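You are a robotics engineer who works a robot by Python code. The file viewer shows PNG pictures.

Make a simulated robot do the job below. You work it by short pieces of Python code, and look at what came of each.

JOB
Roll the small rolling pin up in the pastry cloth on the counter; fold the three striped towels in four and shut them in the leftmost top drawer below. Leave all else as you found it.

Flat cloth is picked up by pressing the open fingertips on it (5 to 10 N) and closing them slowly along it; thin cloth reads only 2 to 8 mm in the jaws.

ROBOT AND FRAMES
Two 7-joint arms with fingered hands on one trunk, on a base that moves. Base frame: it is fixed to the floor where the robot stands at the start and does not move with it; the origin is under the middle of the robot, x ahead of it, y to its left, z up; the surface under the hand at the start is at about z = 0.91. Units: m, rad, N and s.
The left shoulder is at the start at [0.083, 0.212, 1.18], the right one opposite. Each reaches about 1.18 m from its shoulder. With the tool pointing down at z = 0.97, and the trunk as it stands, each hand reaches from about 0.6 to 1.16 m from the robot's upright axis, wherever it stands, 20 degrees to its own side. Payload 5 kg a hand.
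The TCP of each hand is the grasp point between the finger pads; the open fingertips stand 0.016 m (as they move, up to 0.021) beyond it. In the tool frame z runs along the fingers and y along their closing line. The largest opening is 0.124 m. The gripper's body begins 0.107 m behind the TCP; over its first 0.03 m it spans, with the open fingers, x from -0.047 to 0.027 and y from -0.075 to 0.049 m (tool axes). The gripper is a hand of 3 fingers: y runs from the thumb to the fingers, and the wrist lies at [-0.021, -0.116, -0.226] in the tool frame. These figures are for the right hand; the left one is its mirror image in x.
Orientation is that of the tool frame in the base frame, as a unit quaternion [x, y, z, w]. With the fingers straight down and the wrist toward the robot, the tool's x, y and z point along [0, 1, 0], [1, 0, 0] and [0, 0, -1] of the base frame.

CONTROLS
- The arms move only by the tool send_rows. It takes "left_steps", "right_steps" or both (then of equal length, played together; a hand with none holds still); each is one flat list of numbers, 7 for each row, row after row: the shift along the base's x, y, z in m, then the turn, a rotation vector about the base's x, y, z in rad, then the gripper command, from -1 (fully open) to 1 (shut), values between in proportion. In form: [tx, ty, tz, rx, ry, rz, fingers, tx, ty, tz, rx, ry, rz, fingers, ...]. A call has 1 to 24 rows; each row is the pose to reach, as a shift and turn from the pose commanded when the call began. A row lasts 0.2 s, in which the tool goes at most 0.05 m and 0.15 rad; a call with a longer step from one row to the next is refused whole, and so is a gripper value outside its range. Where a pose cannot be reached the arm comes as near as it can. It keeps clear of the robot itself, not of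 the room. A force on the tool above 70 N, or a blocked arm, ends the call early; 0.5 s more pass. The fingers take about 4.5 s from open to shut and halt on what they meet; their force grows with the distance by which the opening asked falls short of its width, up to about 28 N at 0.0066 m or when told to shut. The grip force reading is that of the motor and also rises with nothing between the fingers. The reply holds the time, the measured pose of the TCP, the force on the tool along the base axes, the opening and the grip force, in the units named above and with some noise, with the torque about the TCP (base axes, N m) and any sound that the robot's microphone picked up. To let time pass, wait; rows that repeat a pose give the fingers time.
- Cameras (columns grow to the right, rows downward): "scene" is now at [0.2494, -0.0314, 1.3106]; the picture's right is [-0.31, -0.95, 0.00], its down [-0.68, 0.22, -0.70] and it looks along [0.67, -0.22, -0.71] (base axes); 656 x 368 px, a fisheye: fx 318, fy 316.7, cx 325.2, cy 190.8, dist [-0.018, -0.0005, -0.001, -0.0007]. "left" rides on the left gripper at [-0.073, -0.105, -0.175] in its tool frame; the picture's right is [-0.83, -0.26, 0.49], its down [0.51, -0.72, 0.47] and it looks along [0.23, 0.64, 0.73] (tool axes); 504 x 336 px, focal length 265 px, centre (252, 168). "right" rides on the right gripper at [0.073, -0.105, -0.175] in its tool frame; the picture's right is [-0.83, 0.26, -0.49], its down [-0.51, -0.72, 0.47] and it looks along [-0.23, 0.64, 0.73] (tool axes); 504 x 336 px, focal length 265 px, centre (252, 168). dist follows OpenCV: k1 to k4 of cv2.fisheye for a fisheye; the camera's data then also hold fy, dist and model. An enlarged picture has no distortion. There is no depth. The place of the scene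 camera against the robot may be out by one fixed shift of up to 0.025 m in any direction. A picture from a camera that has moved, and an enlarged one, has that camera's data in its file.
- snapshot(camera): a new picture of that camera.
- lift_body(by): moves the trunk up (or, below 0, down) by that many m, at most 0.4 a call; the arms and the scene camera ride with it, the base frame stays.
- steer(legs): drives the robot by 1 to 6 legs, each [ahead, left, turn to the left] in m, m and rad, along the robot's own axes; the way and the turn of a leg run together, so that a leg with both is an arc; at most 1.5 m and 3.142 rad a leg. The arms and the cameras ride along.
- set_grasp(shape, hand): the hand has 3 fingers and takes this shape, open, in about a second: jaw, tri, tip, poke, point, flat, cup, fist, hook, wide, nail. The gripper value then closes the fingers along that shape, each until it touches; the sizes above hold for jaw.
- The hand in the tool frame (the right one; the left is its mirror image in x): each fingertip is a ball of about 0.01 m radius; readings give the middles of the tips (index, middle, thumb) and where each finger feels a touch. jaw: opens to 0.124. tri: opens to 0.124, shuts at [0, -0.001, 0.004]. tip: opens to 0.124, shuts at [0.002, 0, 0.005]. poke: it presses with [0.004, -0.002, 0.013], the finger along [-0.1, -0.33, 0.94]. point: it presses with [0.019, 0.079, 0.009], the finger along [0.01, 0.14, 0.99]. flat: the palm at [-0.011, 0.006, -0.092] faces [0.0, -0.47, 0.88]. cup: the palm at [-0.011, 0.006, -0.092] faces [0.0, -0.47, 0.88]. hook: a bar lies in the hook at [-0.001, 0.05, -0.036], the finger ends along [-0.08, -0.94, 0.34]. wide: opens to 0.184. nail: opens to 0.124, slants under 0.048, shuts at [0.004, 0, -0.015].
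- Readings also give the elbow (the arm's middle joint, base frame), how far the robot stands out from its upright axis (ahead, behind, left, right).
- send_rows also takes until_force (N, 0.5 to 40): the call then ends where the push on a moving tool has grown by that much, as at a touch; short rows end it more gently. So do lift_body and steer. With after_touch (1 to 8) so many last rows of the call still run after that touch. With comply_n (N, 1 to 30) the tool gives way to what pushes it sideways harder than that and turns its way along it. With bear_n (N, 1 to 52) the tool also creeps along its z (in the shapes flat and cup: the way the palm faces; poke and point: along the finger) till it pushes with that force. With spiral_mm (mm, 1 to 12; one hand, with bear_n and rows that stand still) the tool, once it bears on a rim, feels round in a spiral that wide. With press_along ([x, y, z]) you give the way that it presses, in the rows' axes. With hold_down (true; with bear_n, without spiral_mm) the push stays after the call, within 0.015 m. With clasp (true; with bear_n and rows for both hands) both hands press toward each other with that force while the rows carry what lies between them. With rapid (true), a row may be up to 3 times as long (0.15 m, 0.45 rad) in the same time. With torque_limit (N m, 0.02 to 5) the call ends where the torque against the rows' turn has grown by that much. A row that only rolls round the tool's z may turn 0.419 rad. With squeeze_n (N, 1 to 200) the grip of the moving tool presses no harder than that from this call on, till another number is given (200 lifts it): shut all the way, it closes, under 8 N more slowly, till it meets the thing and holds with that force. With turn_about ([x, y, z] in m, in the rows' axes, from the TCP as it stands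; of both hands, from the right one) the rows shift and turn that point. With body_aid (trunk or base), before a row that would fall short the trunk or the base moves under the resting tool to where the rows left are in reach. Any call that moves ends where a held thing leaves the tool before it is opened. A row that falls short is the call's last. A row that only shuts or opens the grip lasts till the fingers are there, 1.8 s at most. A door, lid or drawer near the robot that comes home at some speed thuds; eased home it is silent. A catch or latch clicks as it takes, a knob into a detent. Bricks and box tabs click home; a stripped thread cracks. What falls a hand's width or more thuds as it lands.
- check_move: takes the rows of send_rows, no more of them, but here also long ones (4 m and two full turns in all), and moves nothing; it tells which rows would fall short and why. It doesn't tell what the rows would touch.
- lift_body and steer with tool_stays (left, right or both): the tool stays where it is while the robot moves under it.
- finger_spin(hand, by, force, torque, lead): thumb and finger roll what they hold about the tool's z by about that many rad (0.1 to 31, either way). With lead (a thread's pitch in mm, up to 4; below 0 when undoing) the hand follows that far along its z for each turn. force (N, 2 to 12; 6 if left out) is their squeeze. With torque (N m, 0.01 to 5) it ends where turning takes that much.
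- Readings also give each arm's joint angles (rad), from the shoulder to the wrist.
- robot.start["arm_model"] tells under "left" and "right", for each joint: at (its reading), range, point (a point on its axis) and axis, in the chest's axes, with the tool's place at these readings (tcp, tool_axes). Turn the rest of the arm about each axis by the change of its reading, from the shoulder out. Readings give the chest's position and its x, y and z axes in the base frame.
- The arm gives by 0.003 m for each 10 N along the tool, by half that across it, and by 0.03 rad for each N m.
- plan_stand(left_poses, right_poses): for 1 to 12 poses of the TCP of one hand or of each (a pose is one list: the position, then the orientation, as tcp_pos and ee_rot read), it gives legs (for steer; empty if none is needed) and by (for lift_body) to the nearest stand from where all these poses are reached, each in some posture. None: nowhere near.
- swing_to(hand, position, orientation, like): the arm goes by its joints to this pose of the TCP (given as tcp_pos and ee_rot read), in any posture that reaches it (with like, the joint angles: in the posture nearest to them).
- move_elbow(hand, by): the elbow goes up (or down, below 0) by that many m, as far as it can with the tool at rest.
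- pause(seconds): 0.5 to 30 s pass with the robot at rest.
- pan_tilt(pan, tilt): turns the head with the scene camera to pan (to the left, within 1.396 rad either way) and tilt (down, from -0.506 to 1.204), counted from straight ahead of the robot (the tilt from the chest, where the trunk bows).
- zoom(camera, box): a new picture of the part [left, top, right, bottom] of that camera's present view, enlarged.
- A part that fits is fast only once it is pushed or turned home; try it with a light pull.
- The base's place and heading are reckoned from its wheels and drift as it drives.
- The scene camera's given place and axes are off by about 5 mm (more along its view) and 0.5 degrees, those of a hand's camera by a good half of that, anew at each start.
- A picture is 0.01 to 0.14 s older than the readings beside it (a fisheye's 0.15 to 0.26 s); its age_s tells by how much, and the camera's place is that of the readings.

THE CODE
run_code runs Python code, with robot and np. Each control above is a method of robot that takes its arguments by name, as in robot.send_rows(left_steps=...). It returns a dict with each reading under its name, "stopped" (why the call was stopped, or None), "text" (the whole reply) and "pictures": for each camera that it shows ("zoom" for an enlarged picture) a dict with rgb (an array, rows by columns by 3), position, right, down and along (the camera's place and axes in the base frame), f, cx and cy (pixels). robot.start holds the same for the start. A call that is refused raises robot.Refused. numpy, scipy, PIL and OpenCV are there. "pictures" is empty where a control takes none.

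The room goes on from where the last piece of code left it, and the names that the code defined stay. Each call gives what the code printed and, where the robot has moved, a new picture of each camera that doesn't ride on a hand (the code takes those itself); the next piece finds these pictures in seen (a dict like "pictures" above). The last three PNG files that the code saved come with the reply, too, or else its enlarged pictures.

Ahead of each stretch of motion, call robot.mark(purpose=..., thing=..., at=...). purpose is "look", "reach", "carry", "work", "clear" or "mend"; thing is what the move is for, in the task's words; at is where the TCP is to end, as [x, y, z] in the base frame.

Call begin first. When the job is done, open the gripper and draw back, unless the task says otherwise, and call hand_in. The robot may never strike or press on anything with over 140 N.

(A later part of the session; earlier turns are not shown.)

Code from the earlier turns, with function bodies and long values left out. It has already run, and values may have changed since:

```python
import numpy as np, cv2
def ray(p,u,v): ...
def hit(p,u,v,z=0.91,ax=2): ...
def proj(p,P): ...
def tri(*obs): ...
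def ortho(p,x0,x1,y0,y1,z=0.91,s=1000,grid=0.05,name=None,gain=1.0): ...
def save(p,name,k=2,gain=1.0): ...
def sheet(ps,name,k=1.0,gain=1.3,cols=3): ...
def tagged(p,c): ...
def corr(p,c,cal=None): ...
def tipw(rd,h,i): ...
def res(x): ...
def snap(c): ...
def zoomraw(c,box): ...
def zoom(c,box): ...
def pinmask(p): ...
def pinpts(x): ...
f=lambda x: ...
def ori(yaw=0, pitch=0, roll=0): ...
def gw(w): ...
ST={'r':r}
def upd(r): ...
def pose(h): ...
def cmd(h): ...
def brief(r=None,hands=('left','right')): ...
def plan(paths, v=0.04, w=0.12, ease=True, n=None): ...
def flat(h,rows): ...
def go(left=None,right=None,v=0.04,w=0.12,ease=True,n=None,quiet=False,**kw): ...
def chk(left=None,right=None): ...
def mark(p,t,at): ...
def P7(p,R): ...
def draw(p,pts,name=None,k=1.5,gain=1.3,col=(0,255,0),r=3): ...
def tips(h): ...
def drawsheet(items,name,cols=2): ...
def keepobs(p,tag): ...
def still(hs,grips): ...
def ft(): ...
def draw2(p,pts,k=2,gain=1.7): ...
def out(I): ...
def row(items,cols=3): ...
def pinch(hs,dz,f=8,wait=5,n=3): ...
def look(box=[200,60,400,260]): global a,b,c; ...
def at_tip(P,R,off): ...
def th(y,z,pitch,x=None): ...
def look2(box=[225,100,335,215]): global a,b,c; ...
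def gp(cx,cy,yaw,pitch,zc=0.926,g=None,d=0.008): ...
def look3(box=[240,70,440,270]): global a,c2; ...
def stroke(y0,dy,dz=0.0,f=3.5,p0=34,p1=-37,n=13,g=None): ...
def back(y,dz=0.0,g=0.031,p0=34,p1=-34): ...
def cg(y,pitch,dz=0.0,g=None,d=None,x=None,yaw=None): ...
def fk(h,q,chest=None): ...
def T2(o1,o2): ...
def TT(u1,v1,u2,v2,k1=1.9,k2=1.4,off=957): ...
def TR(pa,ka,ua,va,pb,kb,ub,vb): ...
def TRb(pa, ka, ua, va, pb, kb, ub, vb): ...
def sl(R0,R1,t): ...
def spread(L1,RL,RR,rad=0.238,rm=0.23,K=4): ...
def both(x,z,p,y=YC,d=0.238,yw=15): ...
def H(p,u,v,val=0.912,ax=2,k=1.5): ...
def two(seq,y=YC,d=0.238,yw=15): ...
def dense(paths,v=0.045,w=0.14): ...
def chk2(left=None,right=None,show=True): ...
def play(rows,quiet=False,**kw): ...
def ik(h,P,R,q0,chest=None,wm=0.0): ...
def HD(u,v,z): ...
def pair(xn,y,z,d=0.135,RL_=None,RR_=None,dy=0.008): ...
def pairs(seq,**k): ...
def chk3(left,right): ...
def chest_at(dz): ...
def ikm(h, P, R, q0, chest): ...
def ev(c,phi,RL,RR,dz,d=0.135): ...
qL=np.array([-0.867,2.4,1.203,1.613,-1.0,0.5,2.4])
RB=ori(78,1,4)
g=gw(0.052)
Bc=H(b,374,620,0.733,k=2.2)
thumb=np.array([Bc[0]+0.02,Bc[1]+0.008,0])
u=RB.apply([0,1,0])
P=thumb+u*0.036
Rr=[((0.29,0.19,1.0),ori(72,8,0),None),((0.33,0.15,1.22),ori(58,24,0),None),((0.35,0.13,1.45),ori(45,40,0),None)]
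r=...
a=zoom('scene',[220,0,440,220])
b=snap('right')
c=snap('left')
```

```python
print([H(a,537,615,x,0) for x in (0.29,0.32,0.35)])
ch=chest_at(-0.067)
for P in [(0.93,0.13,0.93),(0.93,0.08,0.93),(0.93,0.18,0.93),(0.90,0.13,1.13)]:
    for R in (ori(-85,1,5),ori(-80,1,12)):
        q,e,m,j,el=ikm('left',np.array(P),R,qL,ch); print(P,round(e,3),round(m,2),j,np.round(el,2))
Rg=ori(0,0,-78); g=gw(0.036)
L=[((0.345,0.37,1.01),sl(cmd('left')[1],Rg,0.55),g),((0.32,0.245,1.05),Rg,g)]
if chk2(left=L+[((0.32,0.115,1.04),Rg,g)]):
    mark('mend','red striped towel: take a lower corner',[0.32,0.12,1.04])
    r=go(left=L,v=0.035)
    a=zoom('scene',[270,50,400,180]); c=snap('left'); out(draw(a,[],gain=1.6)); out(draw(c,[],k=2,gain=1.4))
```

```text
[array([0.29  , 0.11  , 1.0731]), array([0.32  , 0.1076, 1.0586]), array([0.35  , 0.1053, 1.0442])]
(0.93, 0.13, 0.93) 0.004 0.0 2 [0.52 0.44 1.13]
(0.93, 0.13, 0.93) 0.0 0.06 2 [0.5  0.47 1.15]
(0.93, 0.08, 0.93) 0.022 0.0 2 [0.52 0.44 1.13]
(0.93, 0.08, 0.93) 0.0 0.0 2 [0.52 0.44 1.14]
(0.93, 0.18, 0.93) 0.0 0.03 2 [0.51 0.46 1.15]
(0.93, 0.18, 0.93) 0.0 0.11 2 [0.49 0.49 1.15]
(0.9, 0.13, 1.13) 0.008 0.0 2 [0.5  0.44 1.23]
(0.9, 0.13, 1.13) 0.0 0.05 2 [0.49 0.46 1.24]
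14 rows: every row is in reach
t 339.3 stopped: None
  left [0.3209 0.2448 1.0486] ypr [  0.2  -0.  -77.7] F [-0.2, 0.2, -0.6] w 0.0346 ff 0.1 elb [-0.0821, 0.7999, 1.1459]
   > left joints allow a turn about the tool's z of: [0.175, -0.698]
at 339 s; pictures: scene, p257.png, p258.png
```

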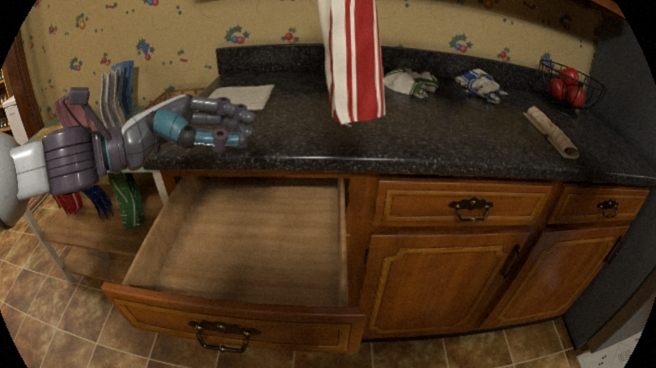

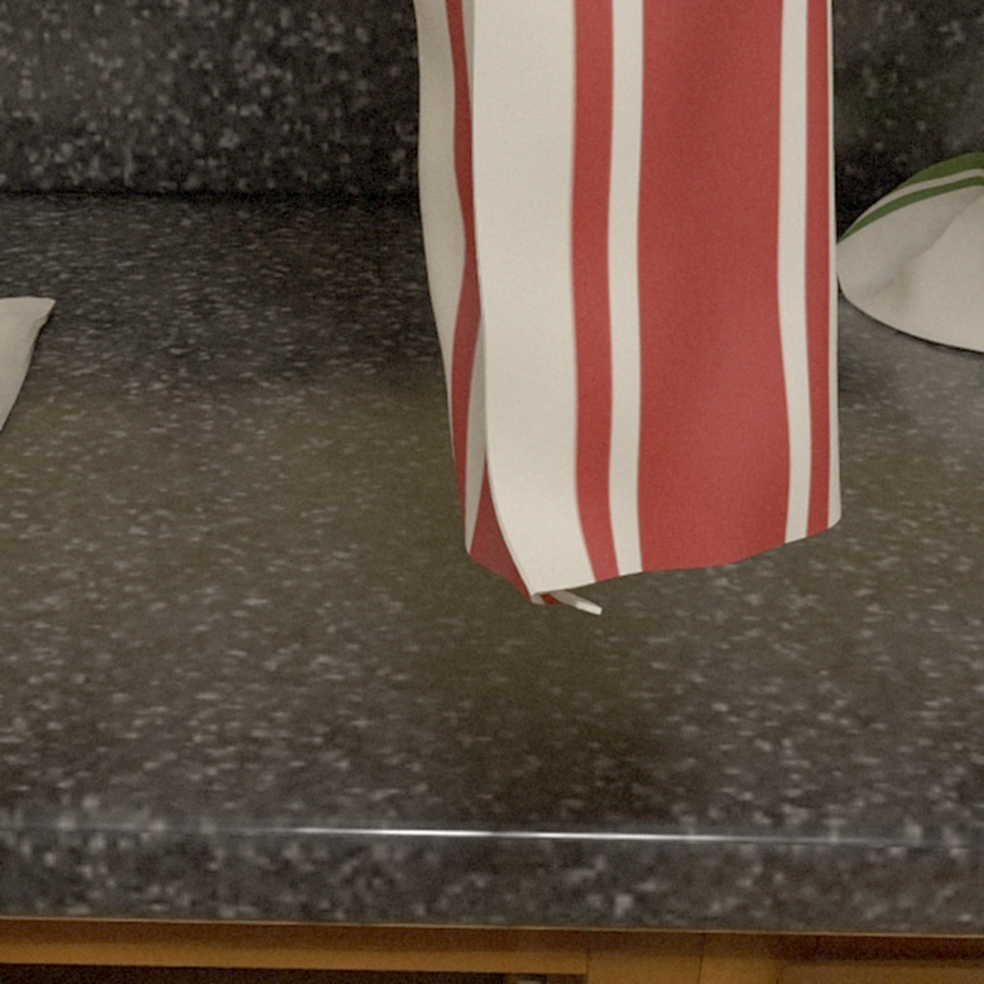

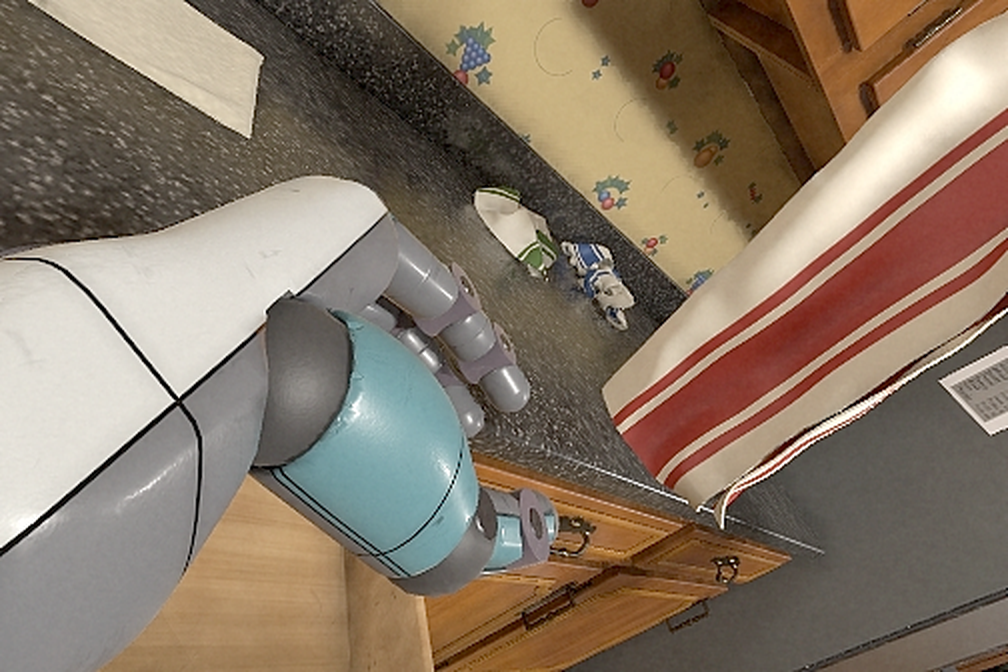

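```python
zl=zoom('left',[295,180,405,290]); za=zoom('scene',[325,95,365,135])
row([draw(zl,[],k=2.4,gain=1.4),draw(za,[],k=1.23,gain=1.8)],2)
print(zl['rgb'].shape)
print('front corner',TR(a,1.5,531,593,c,2,722,528),'back corner',TR(a,1.5,600,610,c,2,698,511),'back stripe',TR(a,1.5,470,553,c,2,622,434))
```

```text
(336, 504, 3)
front corner (array([0.2922, 0.1124, 1.0723]), array([0.0002, 0.0002])) back corner (array([0.3095, 0.0979, 1.0606]), array([0.0002, 0.0002])) back stripe (array([0.3619, 0.1208, 1.0482]), array([0.0001, 0.0001]))
at 339 s; pictures: none, as the robot has not moved
```

```python
print(out(draw(zl,[],k=2.4,gain=1.4))); print(out(draw(za,[],k=1.3,gain=1.8)))
```

```text
p260.png
p261.png
at 339 s; pictures: p260.png, p261.png
```

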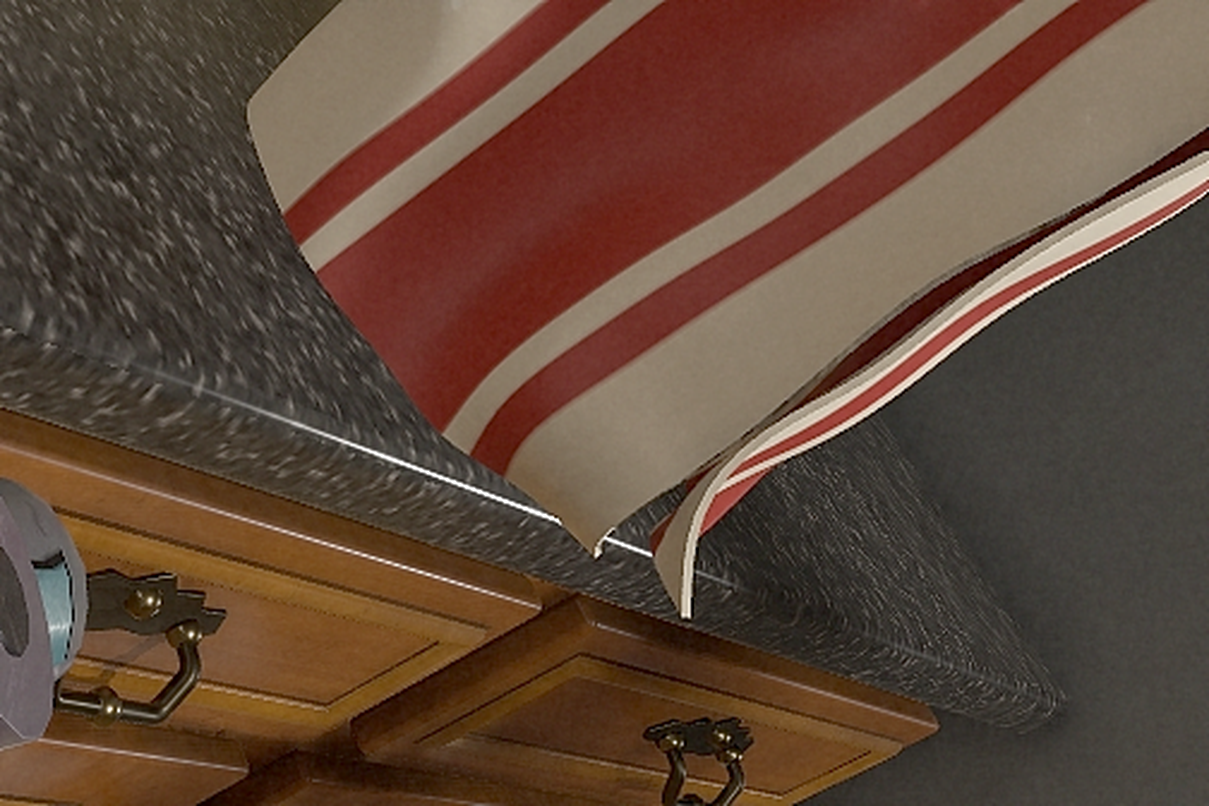

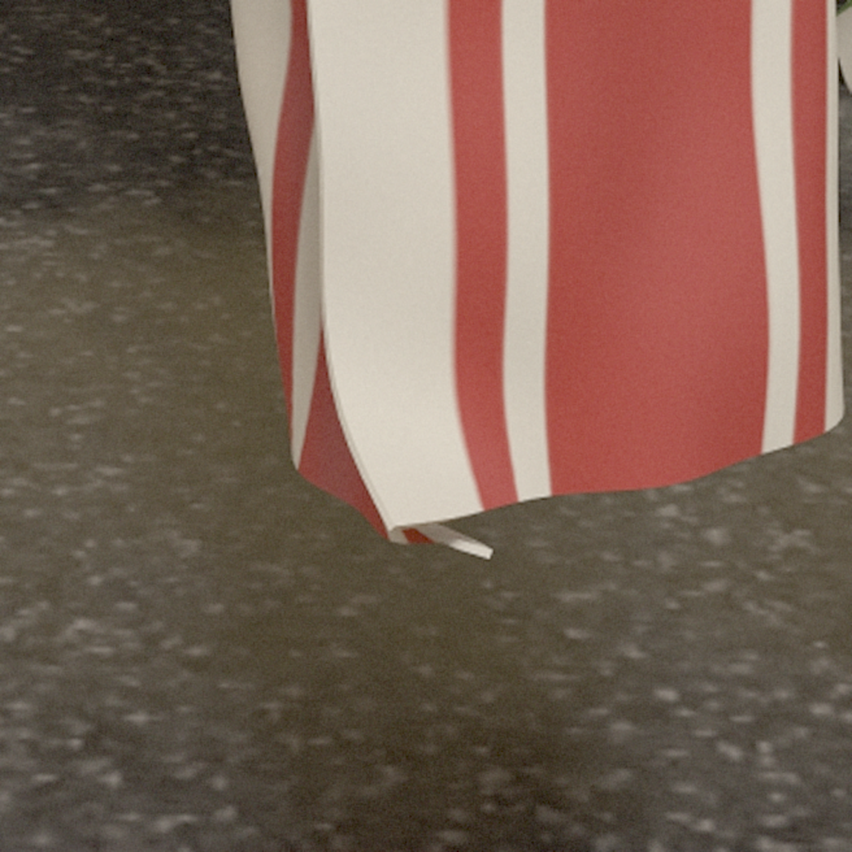

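```python
def curve3(pa,ka,A,pb,kb,B,n=40):
    def dens(Q):
        Q=np.array(Q,float); t=np.r_[0,np.cumsum(np.linalg.norm(np.diff(Q,axis=0),axis=1))]; s=np.linspace(0,t[-1],n); return np.c_[np.interp(s,t,Q[:,0]),np.interp(s,t,Q[:,1])]
    Bd=dens(B); o=[]
    for ua,va in A:
        best=min((TR(pa,ka,ua,va,pb,kb,ub,vb) for ub,vb in Bd),key=lambda x:x[1][0]); o.append(best); print((ua,va),*best)
    return o
e=curve3(za,1.3,[(390,527),(352,440),(330,360),(322,250)],zl,2.4,[(688,618),(692,540),(715,480),(770,430),(860,380),(960,300)])
tg=e[1][0]*0.5+e[2][0]*0.5+np.array([-0.002,-0.011,0]); print(tg)
```

```text
(390, 527) [0.2917 0.1123 1.0725] [0.0003 0.0003]
(352, 440) [0.3    0.1168 1.0806] [0.0002 0.0002]
(330, 360) [0.3039 0.1197 1.0893] [0.0003 0.0003]
(322, 250) [0.3052 0.1211 1.1022] [0.0001 0.0001]
[0.2999 0.1072 1.085 ]
at 339 s; pictures: none, as the robot has not moved
```

```python
Rg=ori(0,0,-82); g=gw(0.018); tg=np.array([0.297,0.107,1.09])
L=[(tg+[0.002,0.05,0.0],Rg,g),(tg,Rg,g)]
if chk2(left=L):
    r=go(left=L,v=0.02)
    za=zoom('scene',[300,80,370,150]); zl=zoom('left',[200,130,350,280]); out(draw(za,[],k=1.3,gain=1.8)); out(draw(zl,tips('left'),k=2.2,gain=1.5))
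```

```text
4 rows: every row is in reach
t 341.6 stopped: None
  left [0.2978 0.107  1.0884] ypr [ -0.1  -0.1 -81.7] F [0.3, 0.0, -0.9] w 0.0175 ff 0.1 elb [0.0219, 0.7472, 1.097]
   > left joints allow a turn about the tool's z of: [0.175, -2.618]
at 342 s; pictures: scene, p262.png, p263.png
```

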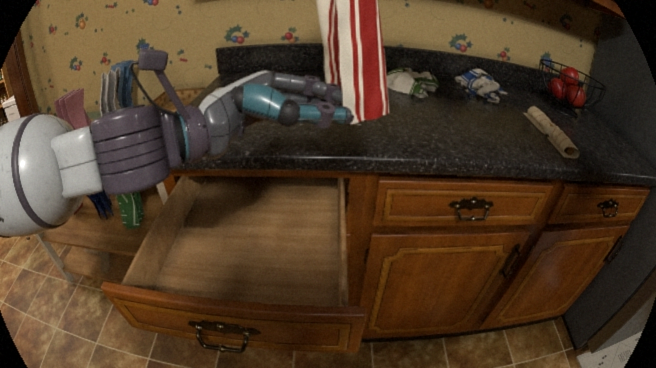

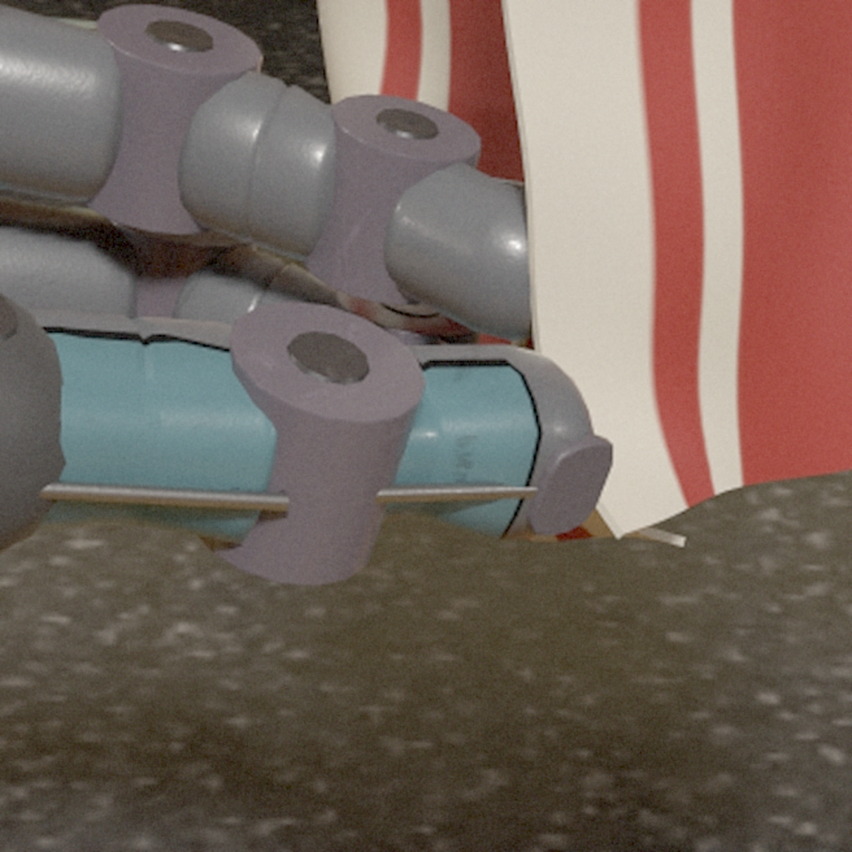

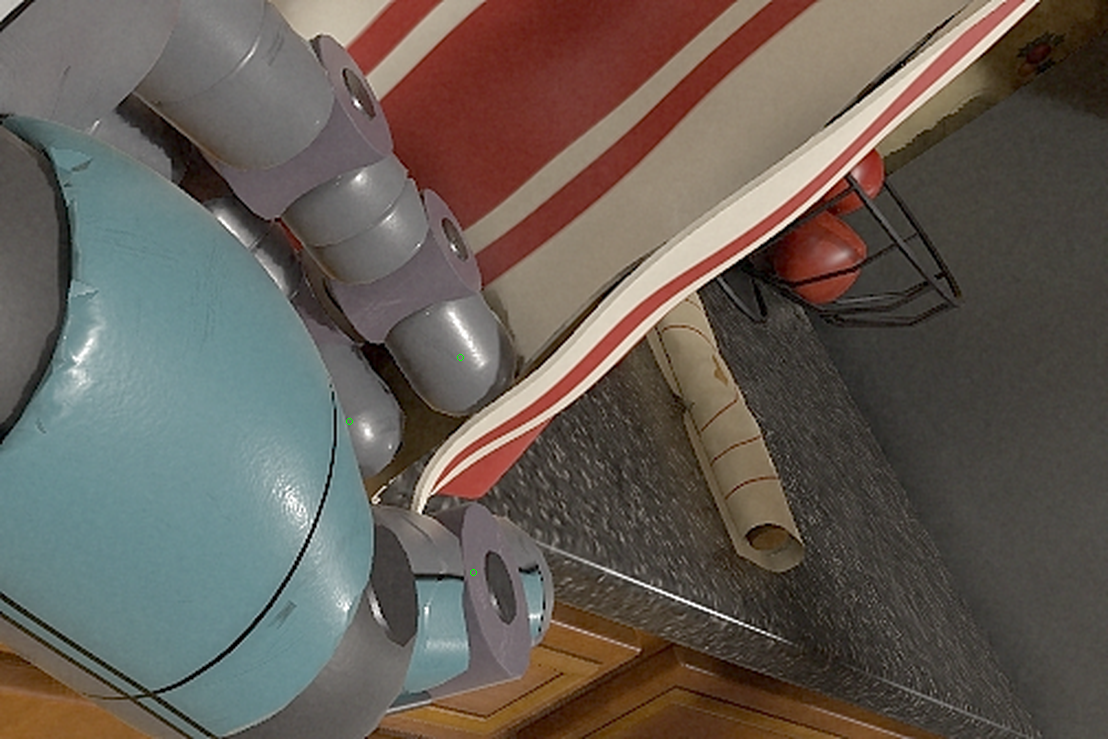

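```python
p,R=cmd('left')
r=go(left=[(p+[-0.013,-0.001,0],R,None),(p+[-0.015,-0.018,0],R,None)],v=0.008)
za=zoom('scene',[310,80,380,150]); zl=zoom('left',[200,130,350,280]); out(draw(za,[],k=1.3,gain=1.8)); out(draw(zl,tips('left'),k=2.2,gain=1.5))
```

```text
t 343.4 stopped: None
  left [0.2824 0.0887 1.088 ] ypr [  0.   -0.  -81.6] F [0.0, 0.3, -0.7] w 0.0177 ff 0.0 elb [0.034, 0.7378, 1.091]
   > left joints allow a turn about the tool's z of: [0.349, -2.618]
at 344 s; pictures: scene, p264.png, p265.png
```

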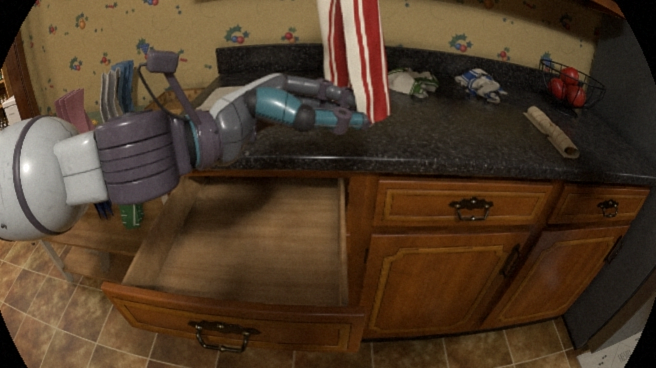

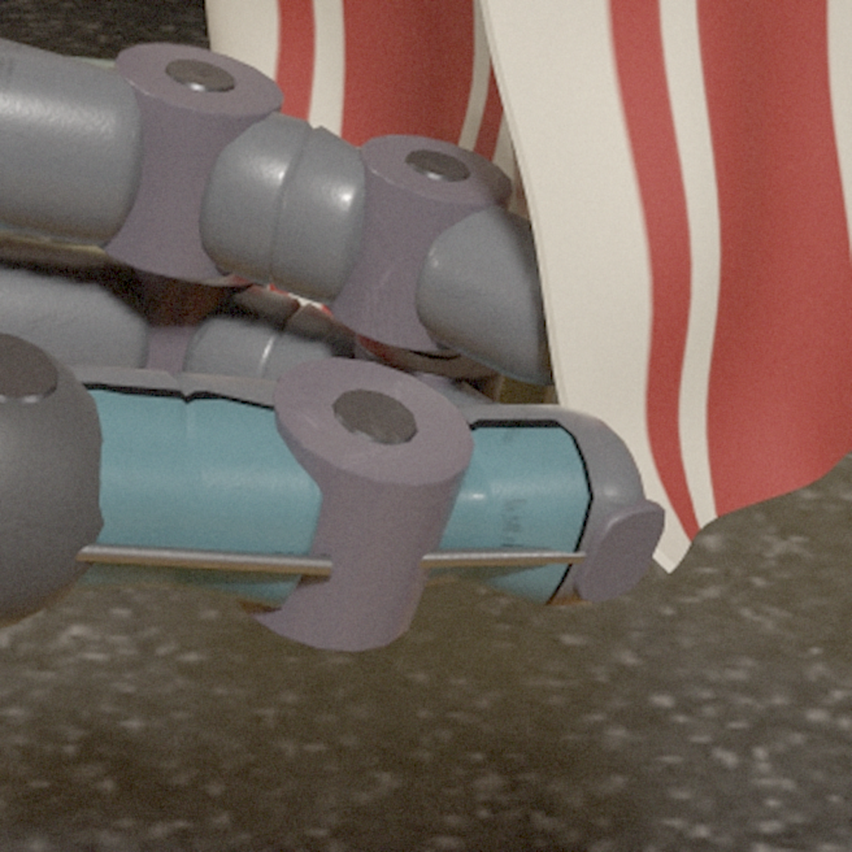

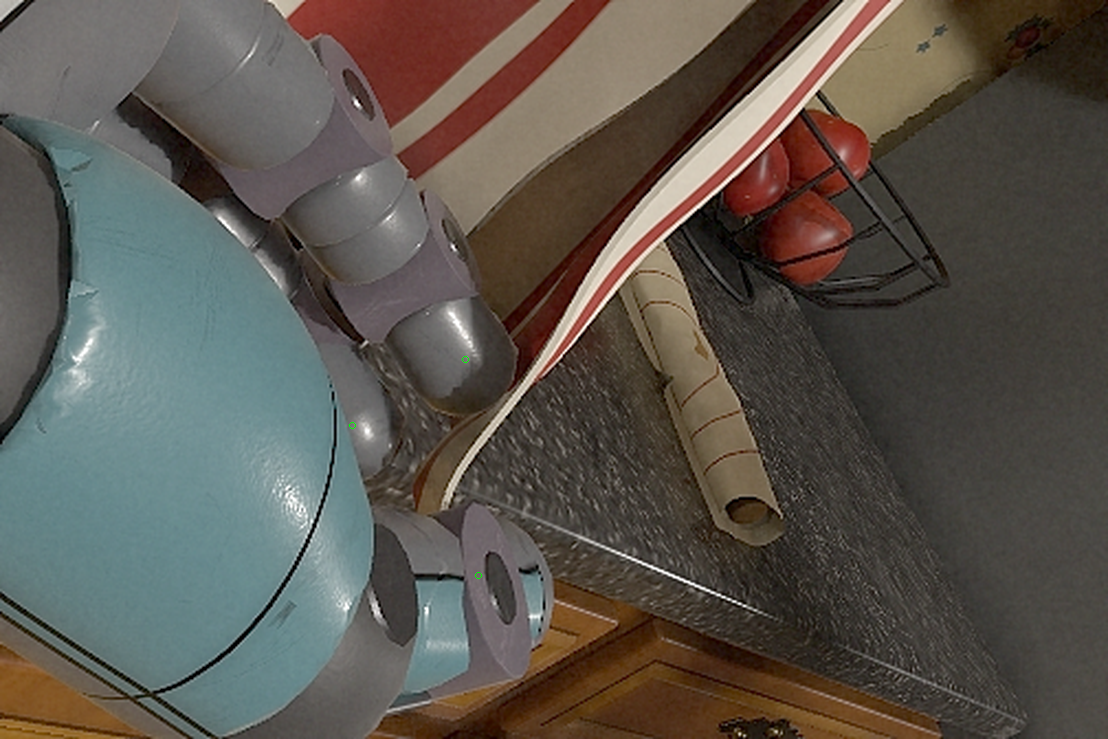

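```python
p,R=cmd('left')
r=go(left=[(p+[0.009,-0.001,0],R,None),(p+[0.011,-0.012,0],R,None)],v=0.008)
za=zoom('scene',[315,80,385,150]); zl=zoom('left',[200,130,350,280]); out(draw(za,[],k=1.3,gain=1.8)); out(draw(zl,tips('left'),k=2.2,gain=1.5))
```

```text
t 344.9 stopped: None
  left [0.2937 0.0766 1.0887] ypr [  0.1  -0.1 -81.6] F [-0.2, 0.3, -0.7] w 0.0177 ff 0.0 elb [0.048, 0.7271, 1.091]
   > left joints allow a turn about the tool's z of: [0.349, -2.618]
at 345 s; pictures: scene, p266.png, p267.png
```

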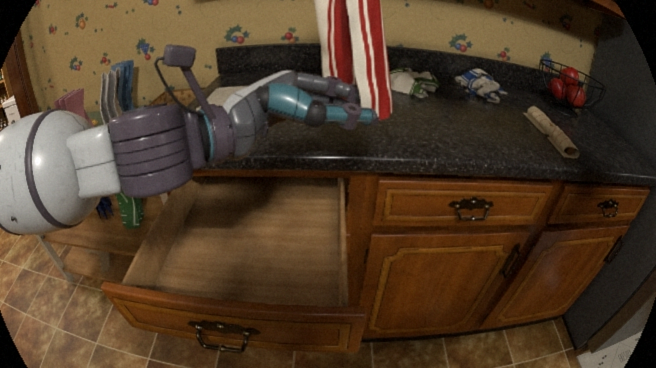

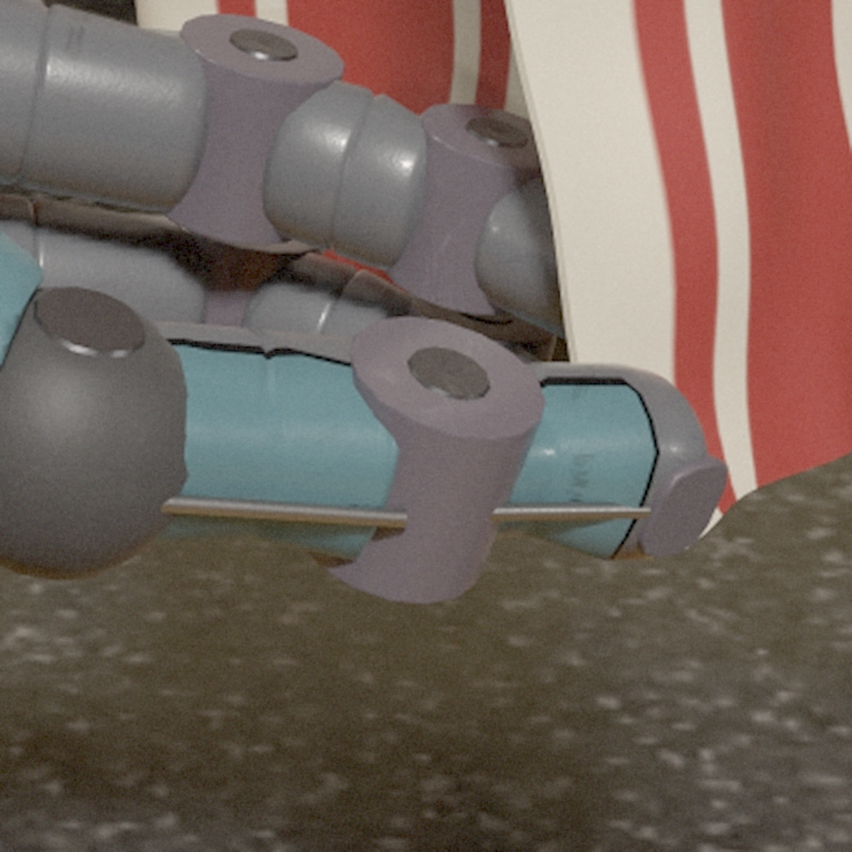

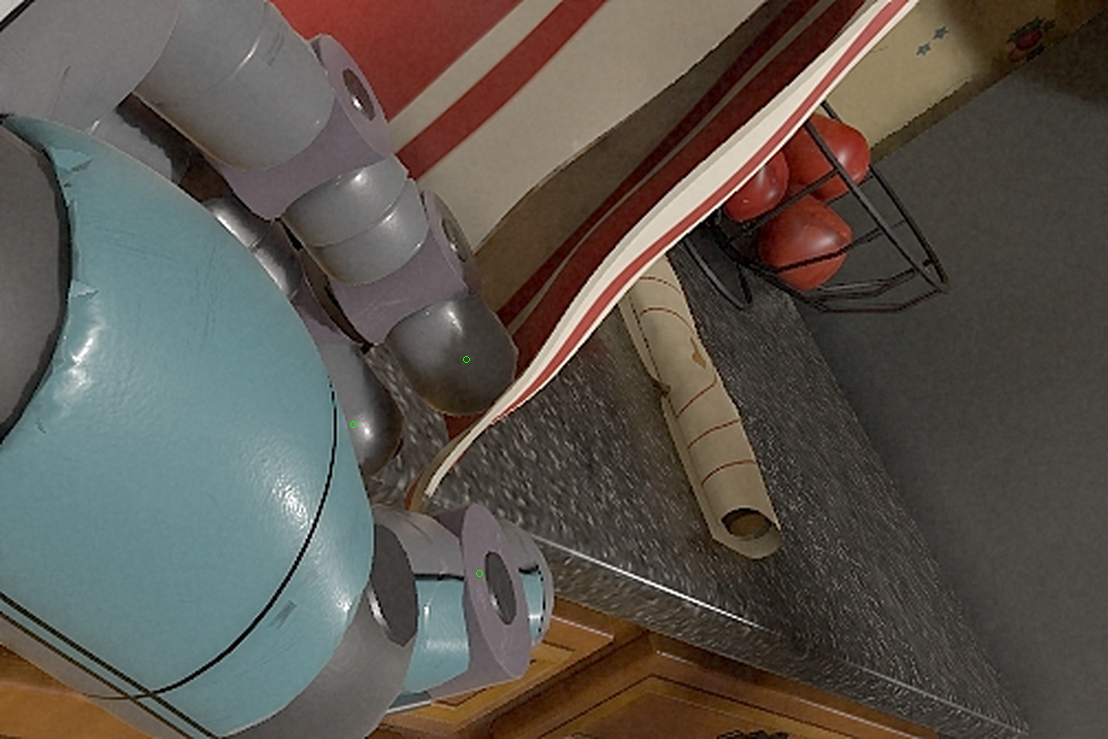

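```python
p,R=cmd('left')
r=go(left=[(p+[0.004,-0.010,0],R,None)],n=2)
za=zoom('scene',[320,80,390,150])
r=play({'left':[(*cmd('left'),1.0)]*2})
zb=zoom('scene',[320,80,390,150]); zl=zoom('left',[200,130,350,280]); row([draw(za,[],k=1.0,gain=1.8),draw(zb,[],k=1.0,gain=1.8)],2); out(draw(zl,tips('left'),k=2.2,gain=1.5)); ft()
```

```text
t 346.6 stopped: None
  left [0.2977 0.0668 1.0887] ypr [  0.   -0.1 -81.7] F [0.2, 0.2, -0.5] w 0.0177 ff 0.0 elb [0.0591, 0.718, 1.0901]
   > left joints allow a turn about the tool's z of: [0.349, -2.618]
t 349.6 stopped: None
  left [0.297  0.0668 1.0896] ypr [  0.1  -0.1 -81.8] F [0.1, -0.6, 1.4] w 0.0 ff 28.4 elb [0.0591, 0.718, 1.0901]
   > left joints allow a turn about the tool's z of: [0.349, -2.618]
left [[-0.0093, 0.0027, 0.0047], [0.017, 0.0032, 0.0059], [0.0043, -0.0077, 0.0043]]
right [[0.0093, 0.0023, 0.0058], [-0.0151, 0.0038, 0.0042], [-0.002, -0.0162, 0.0031]]
at 350 s; pictures: scene, p268.png, p269.png
```

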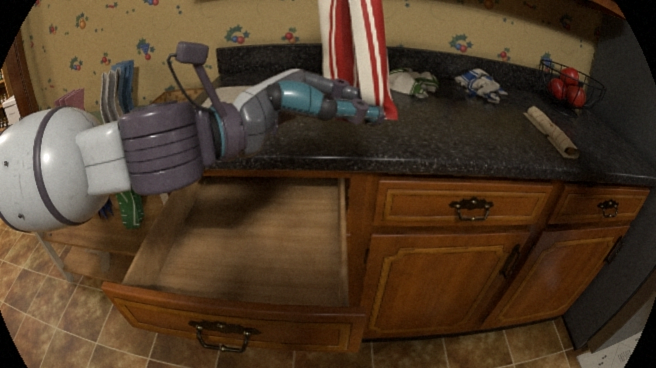

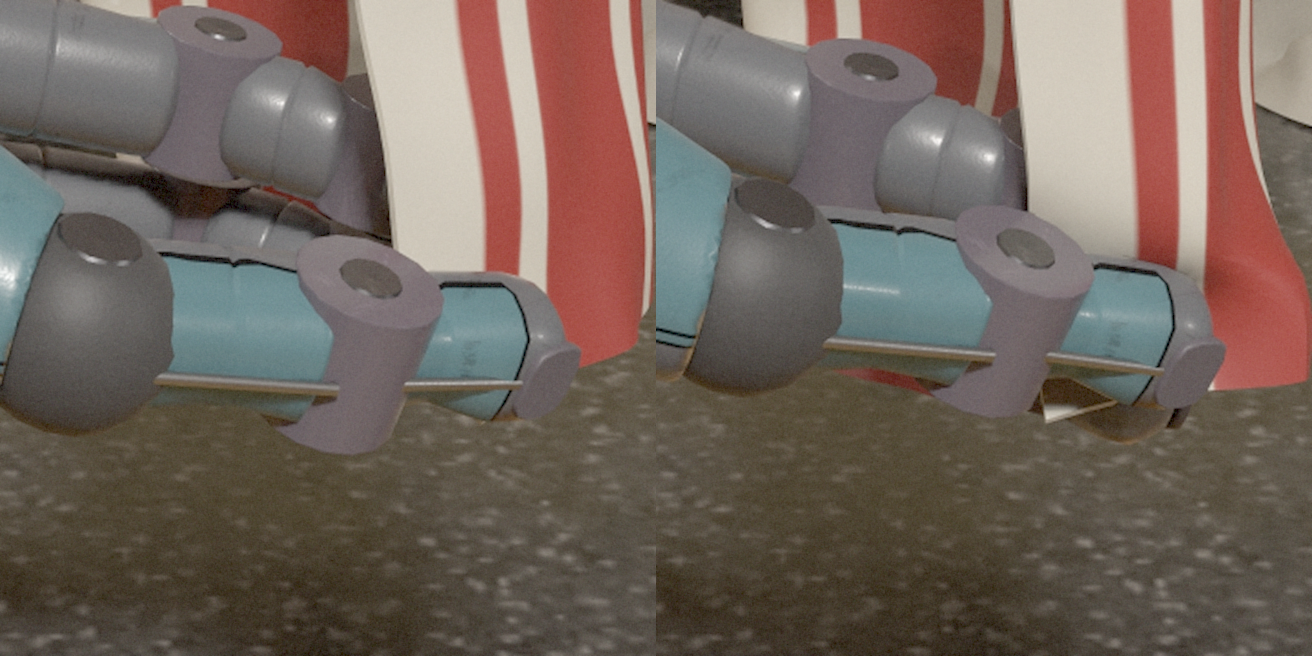

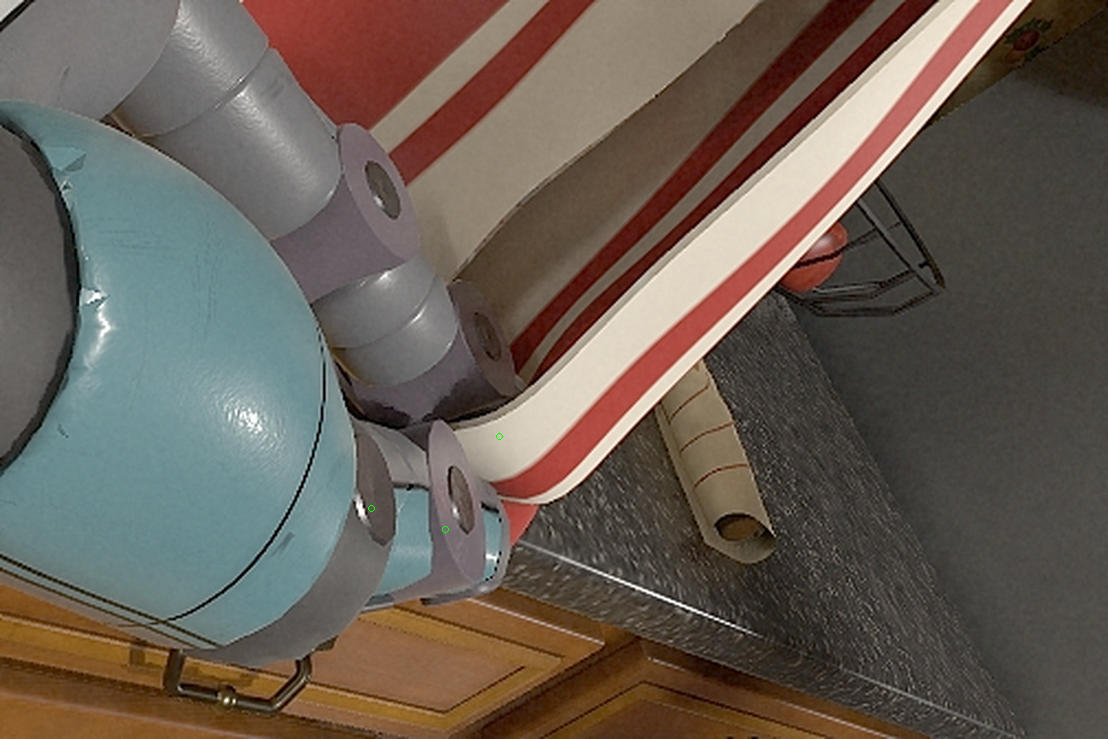

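```python
RLt=ori(-12,40,0); RRg=ori(0,0,72)
L1=[((0.305,0.19,1.15),sl(cmd('left')[1],RLt,0.3),None),((0.33,0.26,1.30),sl(cmd('left')[1],RLt,0.65),None)]
R1=[((0.35,0.05,1.39),sl(cmd('right')[1],RRg,0.2),None),((0.345,-0.01,1.27),sl(cmd('right')[1],RRg,0.45),None)]
L2=[((0.35,0.22,1.41),sl(cmd('left')[1],RLt,0.9),None),((0.36,0.19,1.46),RLt,None)]
R2=[((0.335,-0.05,1.16),sl(cmd('right')[1],RRg,0.8),gw(0.04)),((0.33,0.0,1.08),RRg,gw(0.036))]
if chk3(L1+L2,R1+R2):
    mark('mend','red striped towel: hang it from the clean corner',[0.36,0.19,1.46])
    r=go(left=L1,right=R1,v=0.035)
    if r['left_finger_force']>20 and not r['bad']:
        r=play({'right':[(*cmd('right'),gw(0.04))]})
        r=go(left=L2,right=R2,v=0.035)
a=zoom('scene',[210,0,430,220]); b=snap('right'); c=snap('left'); out(draw(a,[],gain=1.6)); out(draw(b,[],k=2,gain=1.4))
```

```text
14 OK
t 353.9 stopped: None
  left [0.3308 0.2586 1.2986] ypr [  0.1  28.  -32.9] F [-0.3, 0.0, -0.8] w 0.0 ff 27.6 elb [-0.103, 0.7569, 1.3189]
  right [ 0.3447 -0.0118  1.2664] ypr [16.4 28.3 39.4] F [-0.1, 0.4, 0.1] w 0.0 ff 28.4 elb [-0.0841, -0.5081, 1.2162]
   > left joints allow a turn about the tool's z of: [0.524, -2.269]
   > right joints allow a turn about the tool's z of: [2.967, -3.491]
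t 355.1 stopped: None
  right [ 0.3446 -0.0118  1.2664] ypr [16.4 28.3 39.4] F [-0.2, 0.4, 0.3] w 0.0401 ff 0.0 elb [-0.0841, -0.5081, 1.2162]
   > right joints allow a turn about the tool's z of: [2.967, -3.491]
t 357.8 stopped: None
  left [0.3606 0.1882 1.4585] ypr [-11.9  40.   -0.1] F [-0.2, 0.3, -0.7] w 0.0 ff 28.3 elb [-0.0859, 0.6291, 1.4619]
  right [ 0.3303 -0.0018  1.0749] ypr [ 0.3  0.1 72.1] F [-0.1, 0.6, 0.3] w 0.0374 ff 0.1 elb [-0.107, -0.5269, 1.1492]
   > left joints allow a turn about the tool's z of: [1.745, -0.524]
   > right joints allow a turn about the tool's z of: [2.618, 0.0]
at 358 s; pictures: scene, p270.png, p271.png
```

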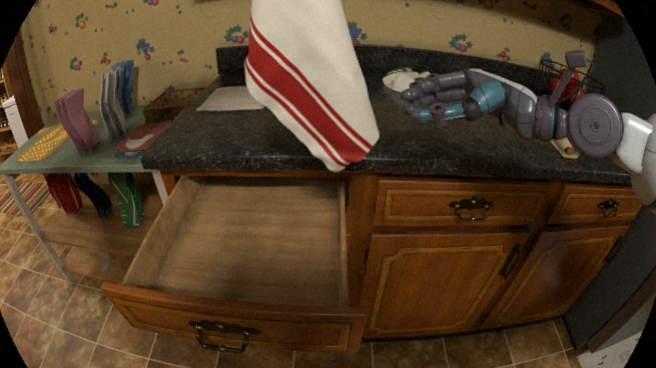

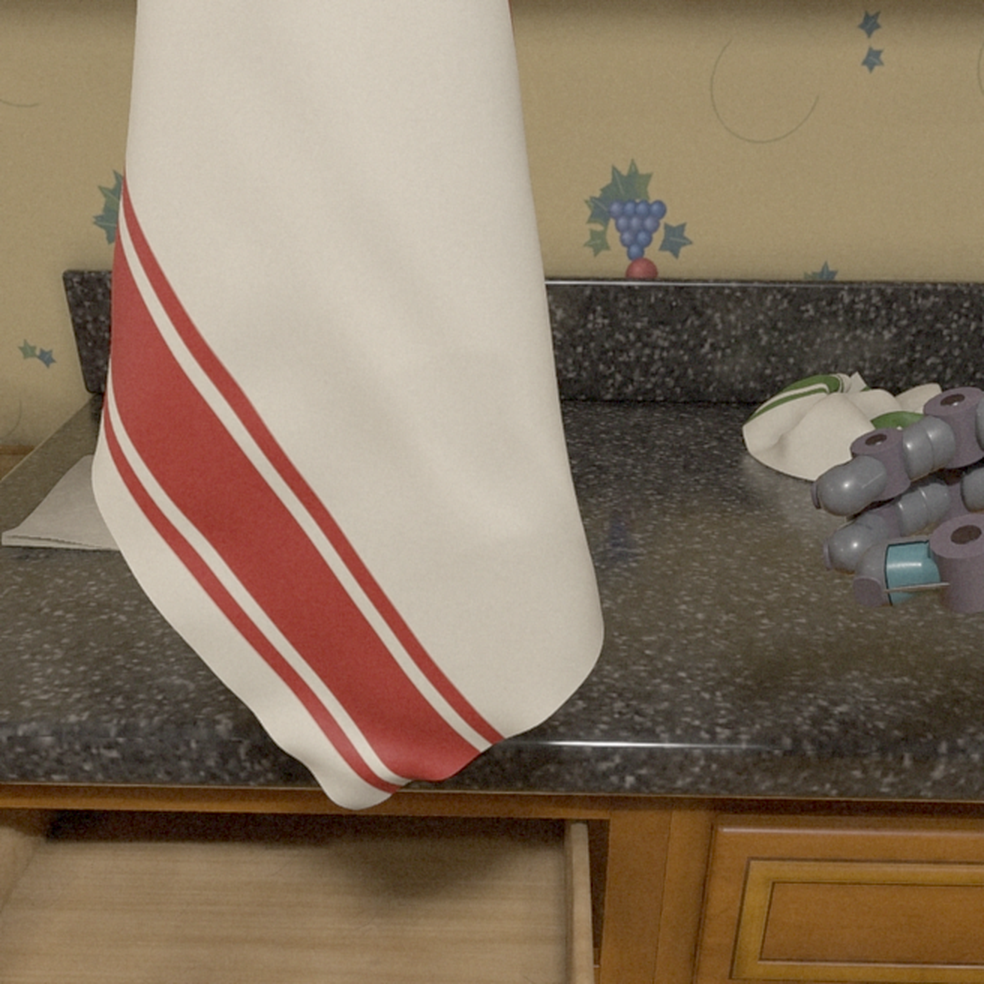

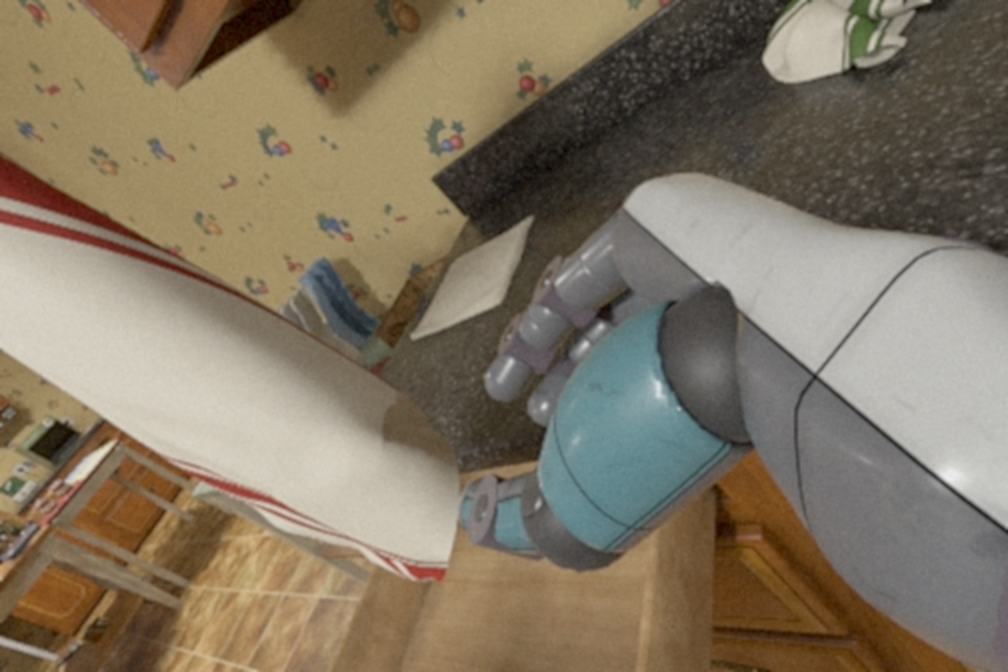

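```python
for yw in (-100,-120,-140):
    print(yw,end=' '); chk2(left=[((0.35,0.18,1.46),ori(-60,40,0),None),((0.34,0.17,1.46),ori(yw,40,0),None)])
mark('mend','red striped towel: turn its next corner toward the right hand',[0.34,0.17,1.46])
L=[((0.35,0.18,1.46),ori(-55,40,0),None),((0.34,0.17,1.46),ori(-100,40,0),None)]
if chk2(left=L):
    r=go(left=L,w=0.1)
a=zoom('scene',[210,0,430,220]); b=snap('right'); c=snap('left'); out(draw(a,[],gain=1.6)); out(draw(b,[],k=2,gain=1.4))
```

```text
-100 11 rows: every row is in reach
-120 14 rows: left hand would fall short: row 13, 14 (row 13: joint 2, 5 at its end (1 is at the shoulder); short by 0.002 m and 0.14 rad; another posture of the arm reaches the last pose; with body_aid the robot l
-140 16 rows: left hand would fall short: row 12, 13, 14, 15, 16 (row 12: joint 2, 5 at its end (1 is at the shoulder); short by 0.001 m and 0.07 rad; the last pose is in reach with the trunk moved by 0.1 m; with b
11 rows: every row is in reach
t 365.5 stopped: None
  left [0.3417 0.1684 1.4584] ypr [-100.2   39.7    0.7] F [-0.2, 0.1, -0.9] w 0.0 ff 27.9 elb [0.1229, 0.598, 1.279]
   > left joints allow a turn about the tool's z of: [0.0, -2.094]
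at 366 s; pictures: scene, p272.png, p273.png
```

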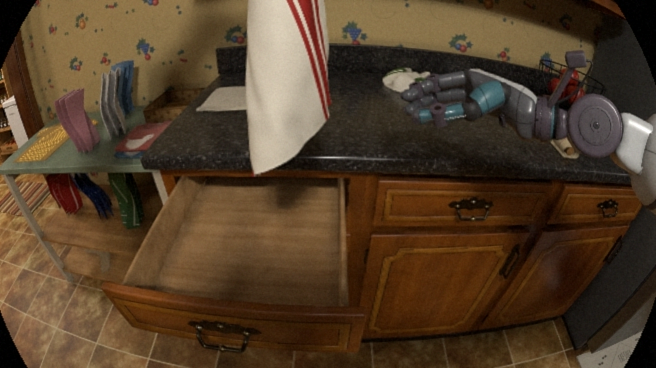

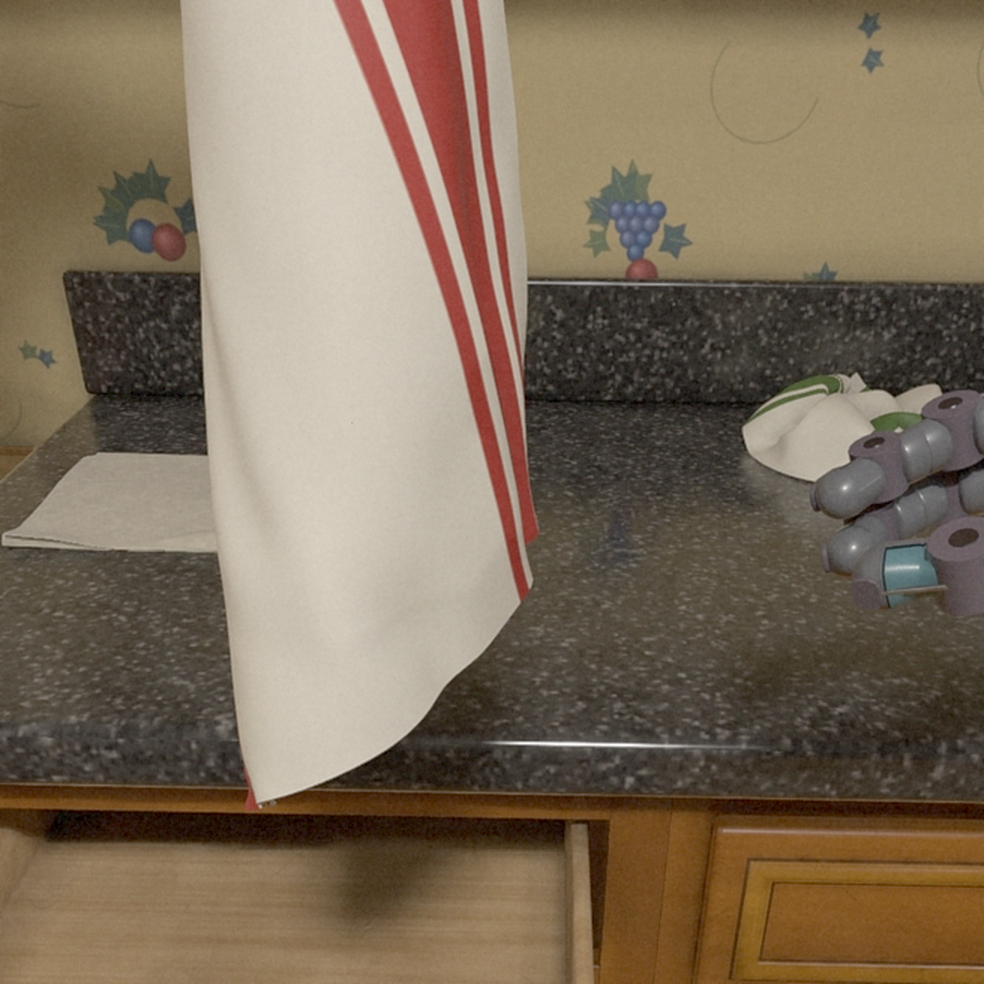

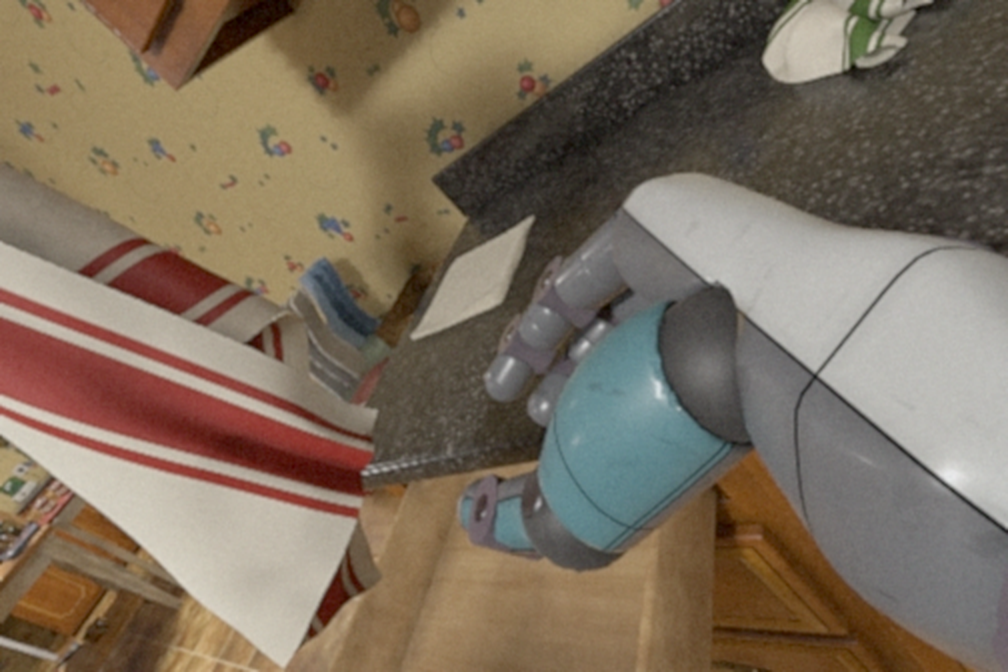

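```python
e=curve3(a,1.5,[(440,690),(523,600),(532,584),(528,545),(538,533)],b,2,[(286,665),(320,595),(358,519),(362,470),(373,455),(377,410)],n=80)
print([H(b,377,410,y,1,k=2) for y in (0.15,0.16,0.17,0.18,0.19)])
zb=zoom('right',[120,130,240,290]); out(draw(zb,[],k=2.2,gain=1.6))
print(ST['r']['left_joint angles'],ST['r']['right_joint angles'])
```

```text
(440, 690) [0.2972 0.16   1.0401] [0.0001 0.0001]
(523, 600) [0.3285 0.1307 1.0601] [0.0003 0.0003]
(532, 584) [0.3325 0.1273 1.0644] [0.0001 0.0001]
(528, 545) [0.3582 0.1284 1.0682] [0.0001 0.0001]
(538, 533) [0.362  0.1247 1.072 ] [0.0003 0.0003]
[array([0.3878, 0.15  , 1.066 ]), array([0.3934, 0.16  , 1.0615]), array([0.399 , 0.17  , 1.0569]), array([0.4045, 0.18  , 1.0524]), array([0.4101, 0.19  , 1.0479])]
[-0.562, 2.539, 1.953, 1.223, 2.738, -1.302, -0.764] [-0.576, 1.813, 1.185, 2.182, 1.981, -0.197, 1.023]
at 368 s; pictures: p274.png
```

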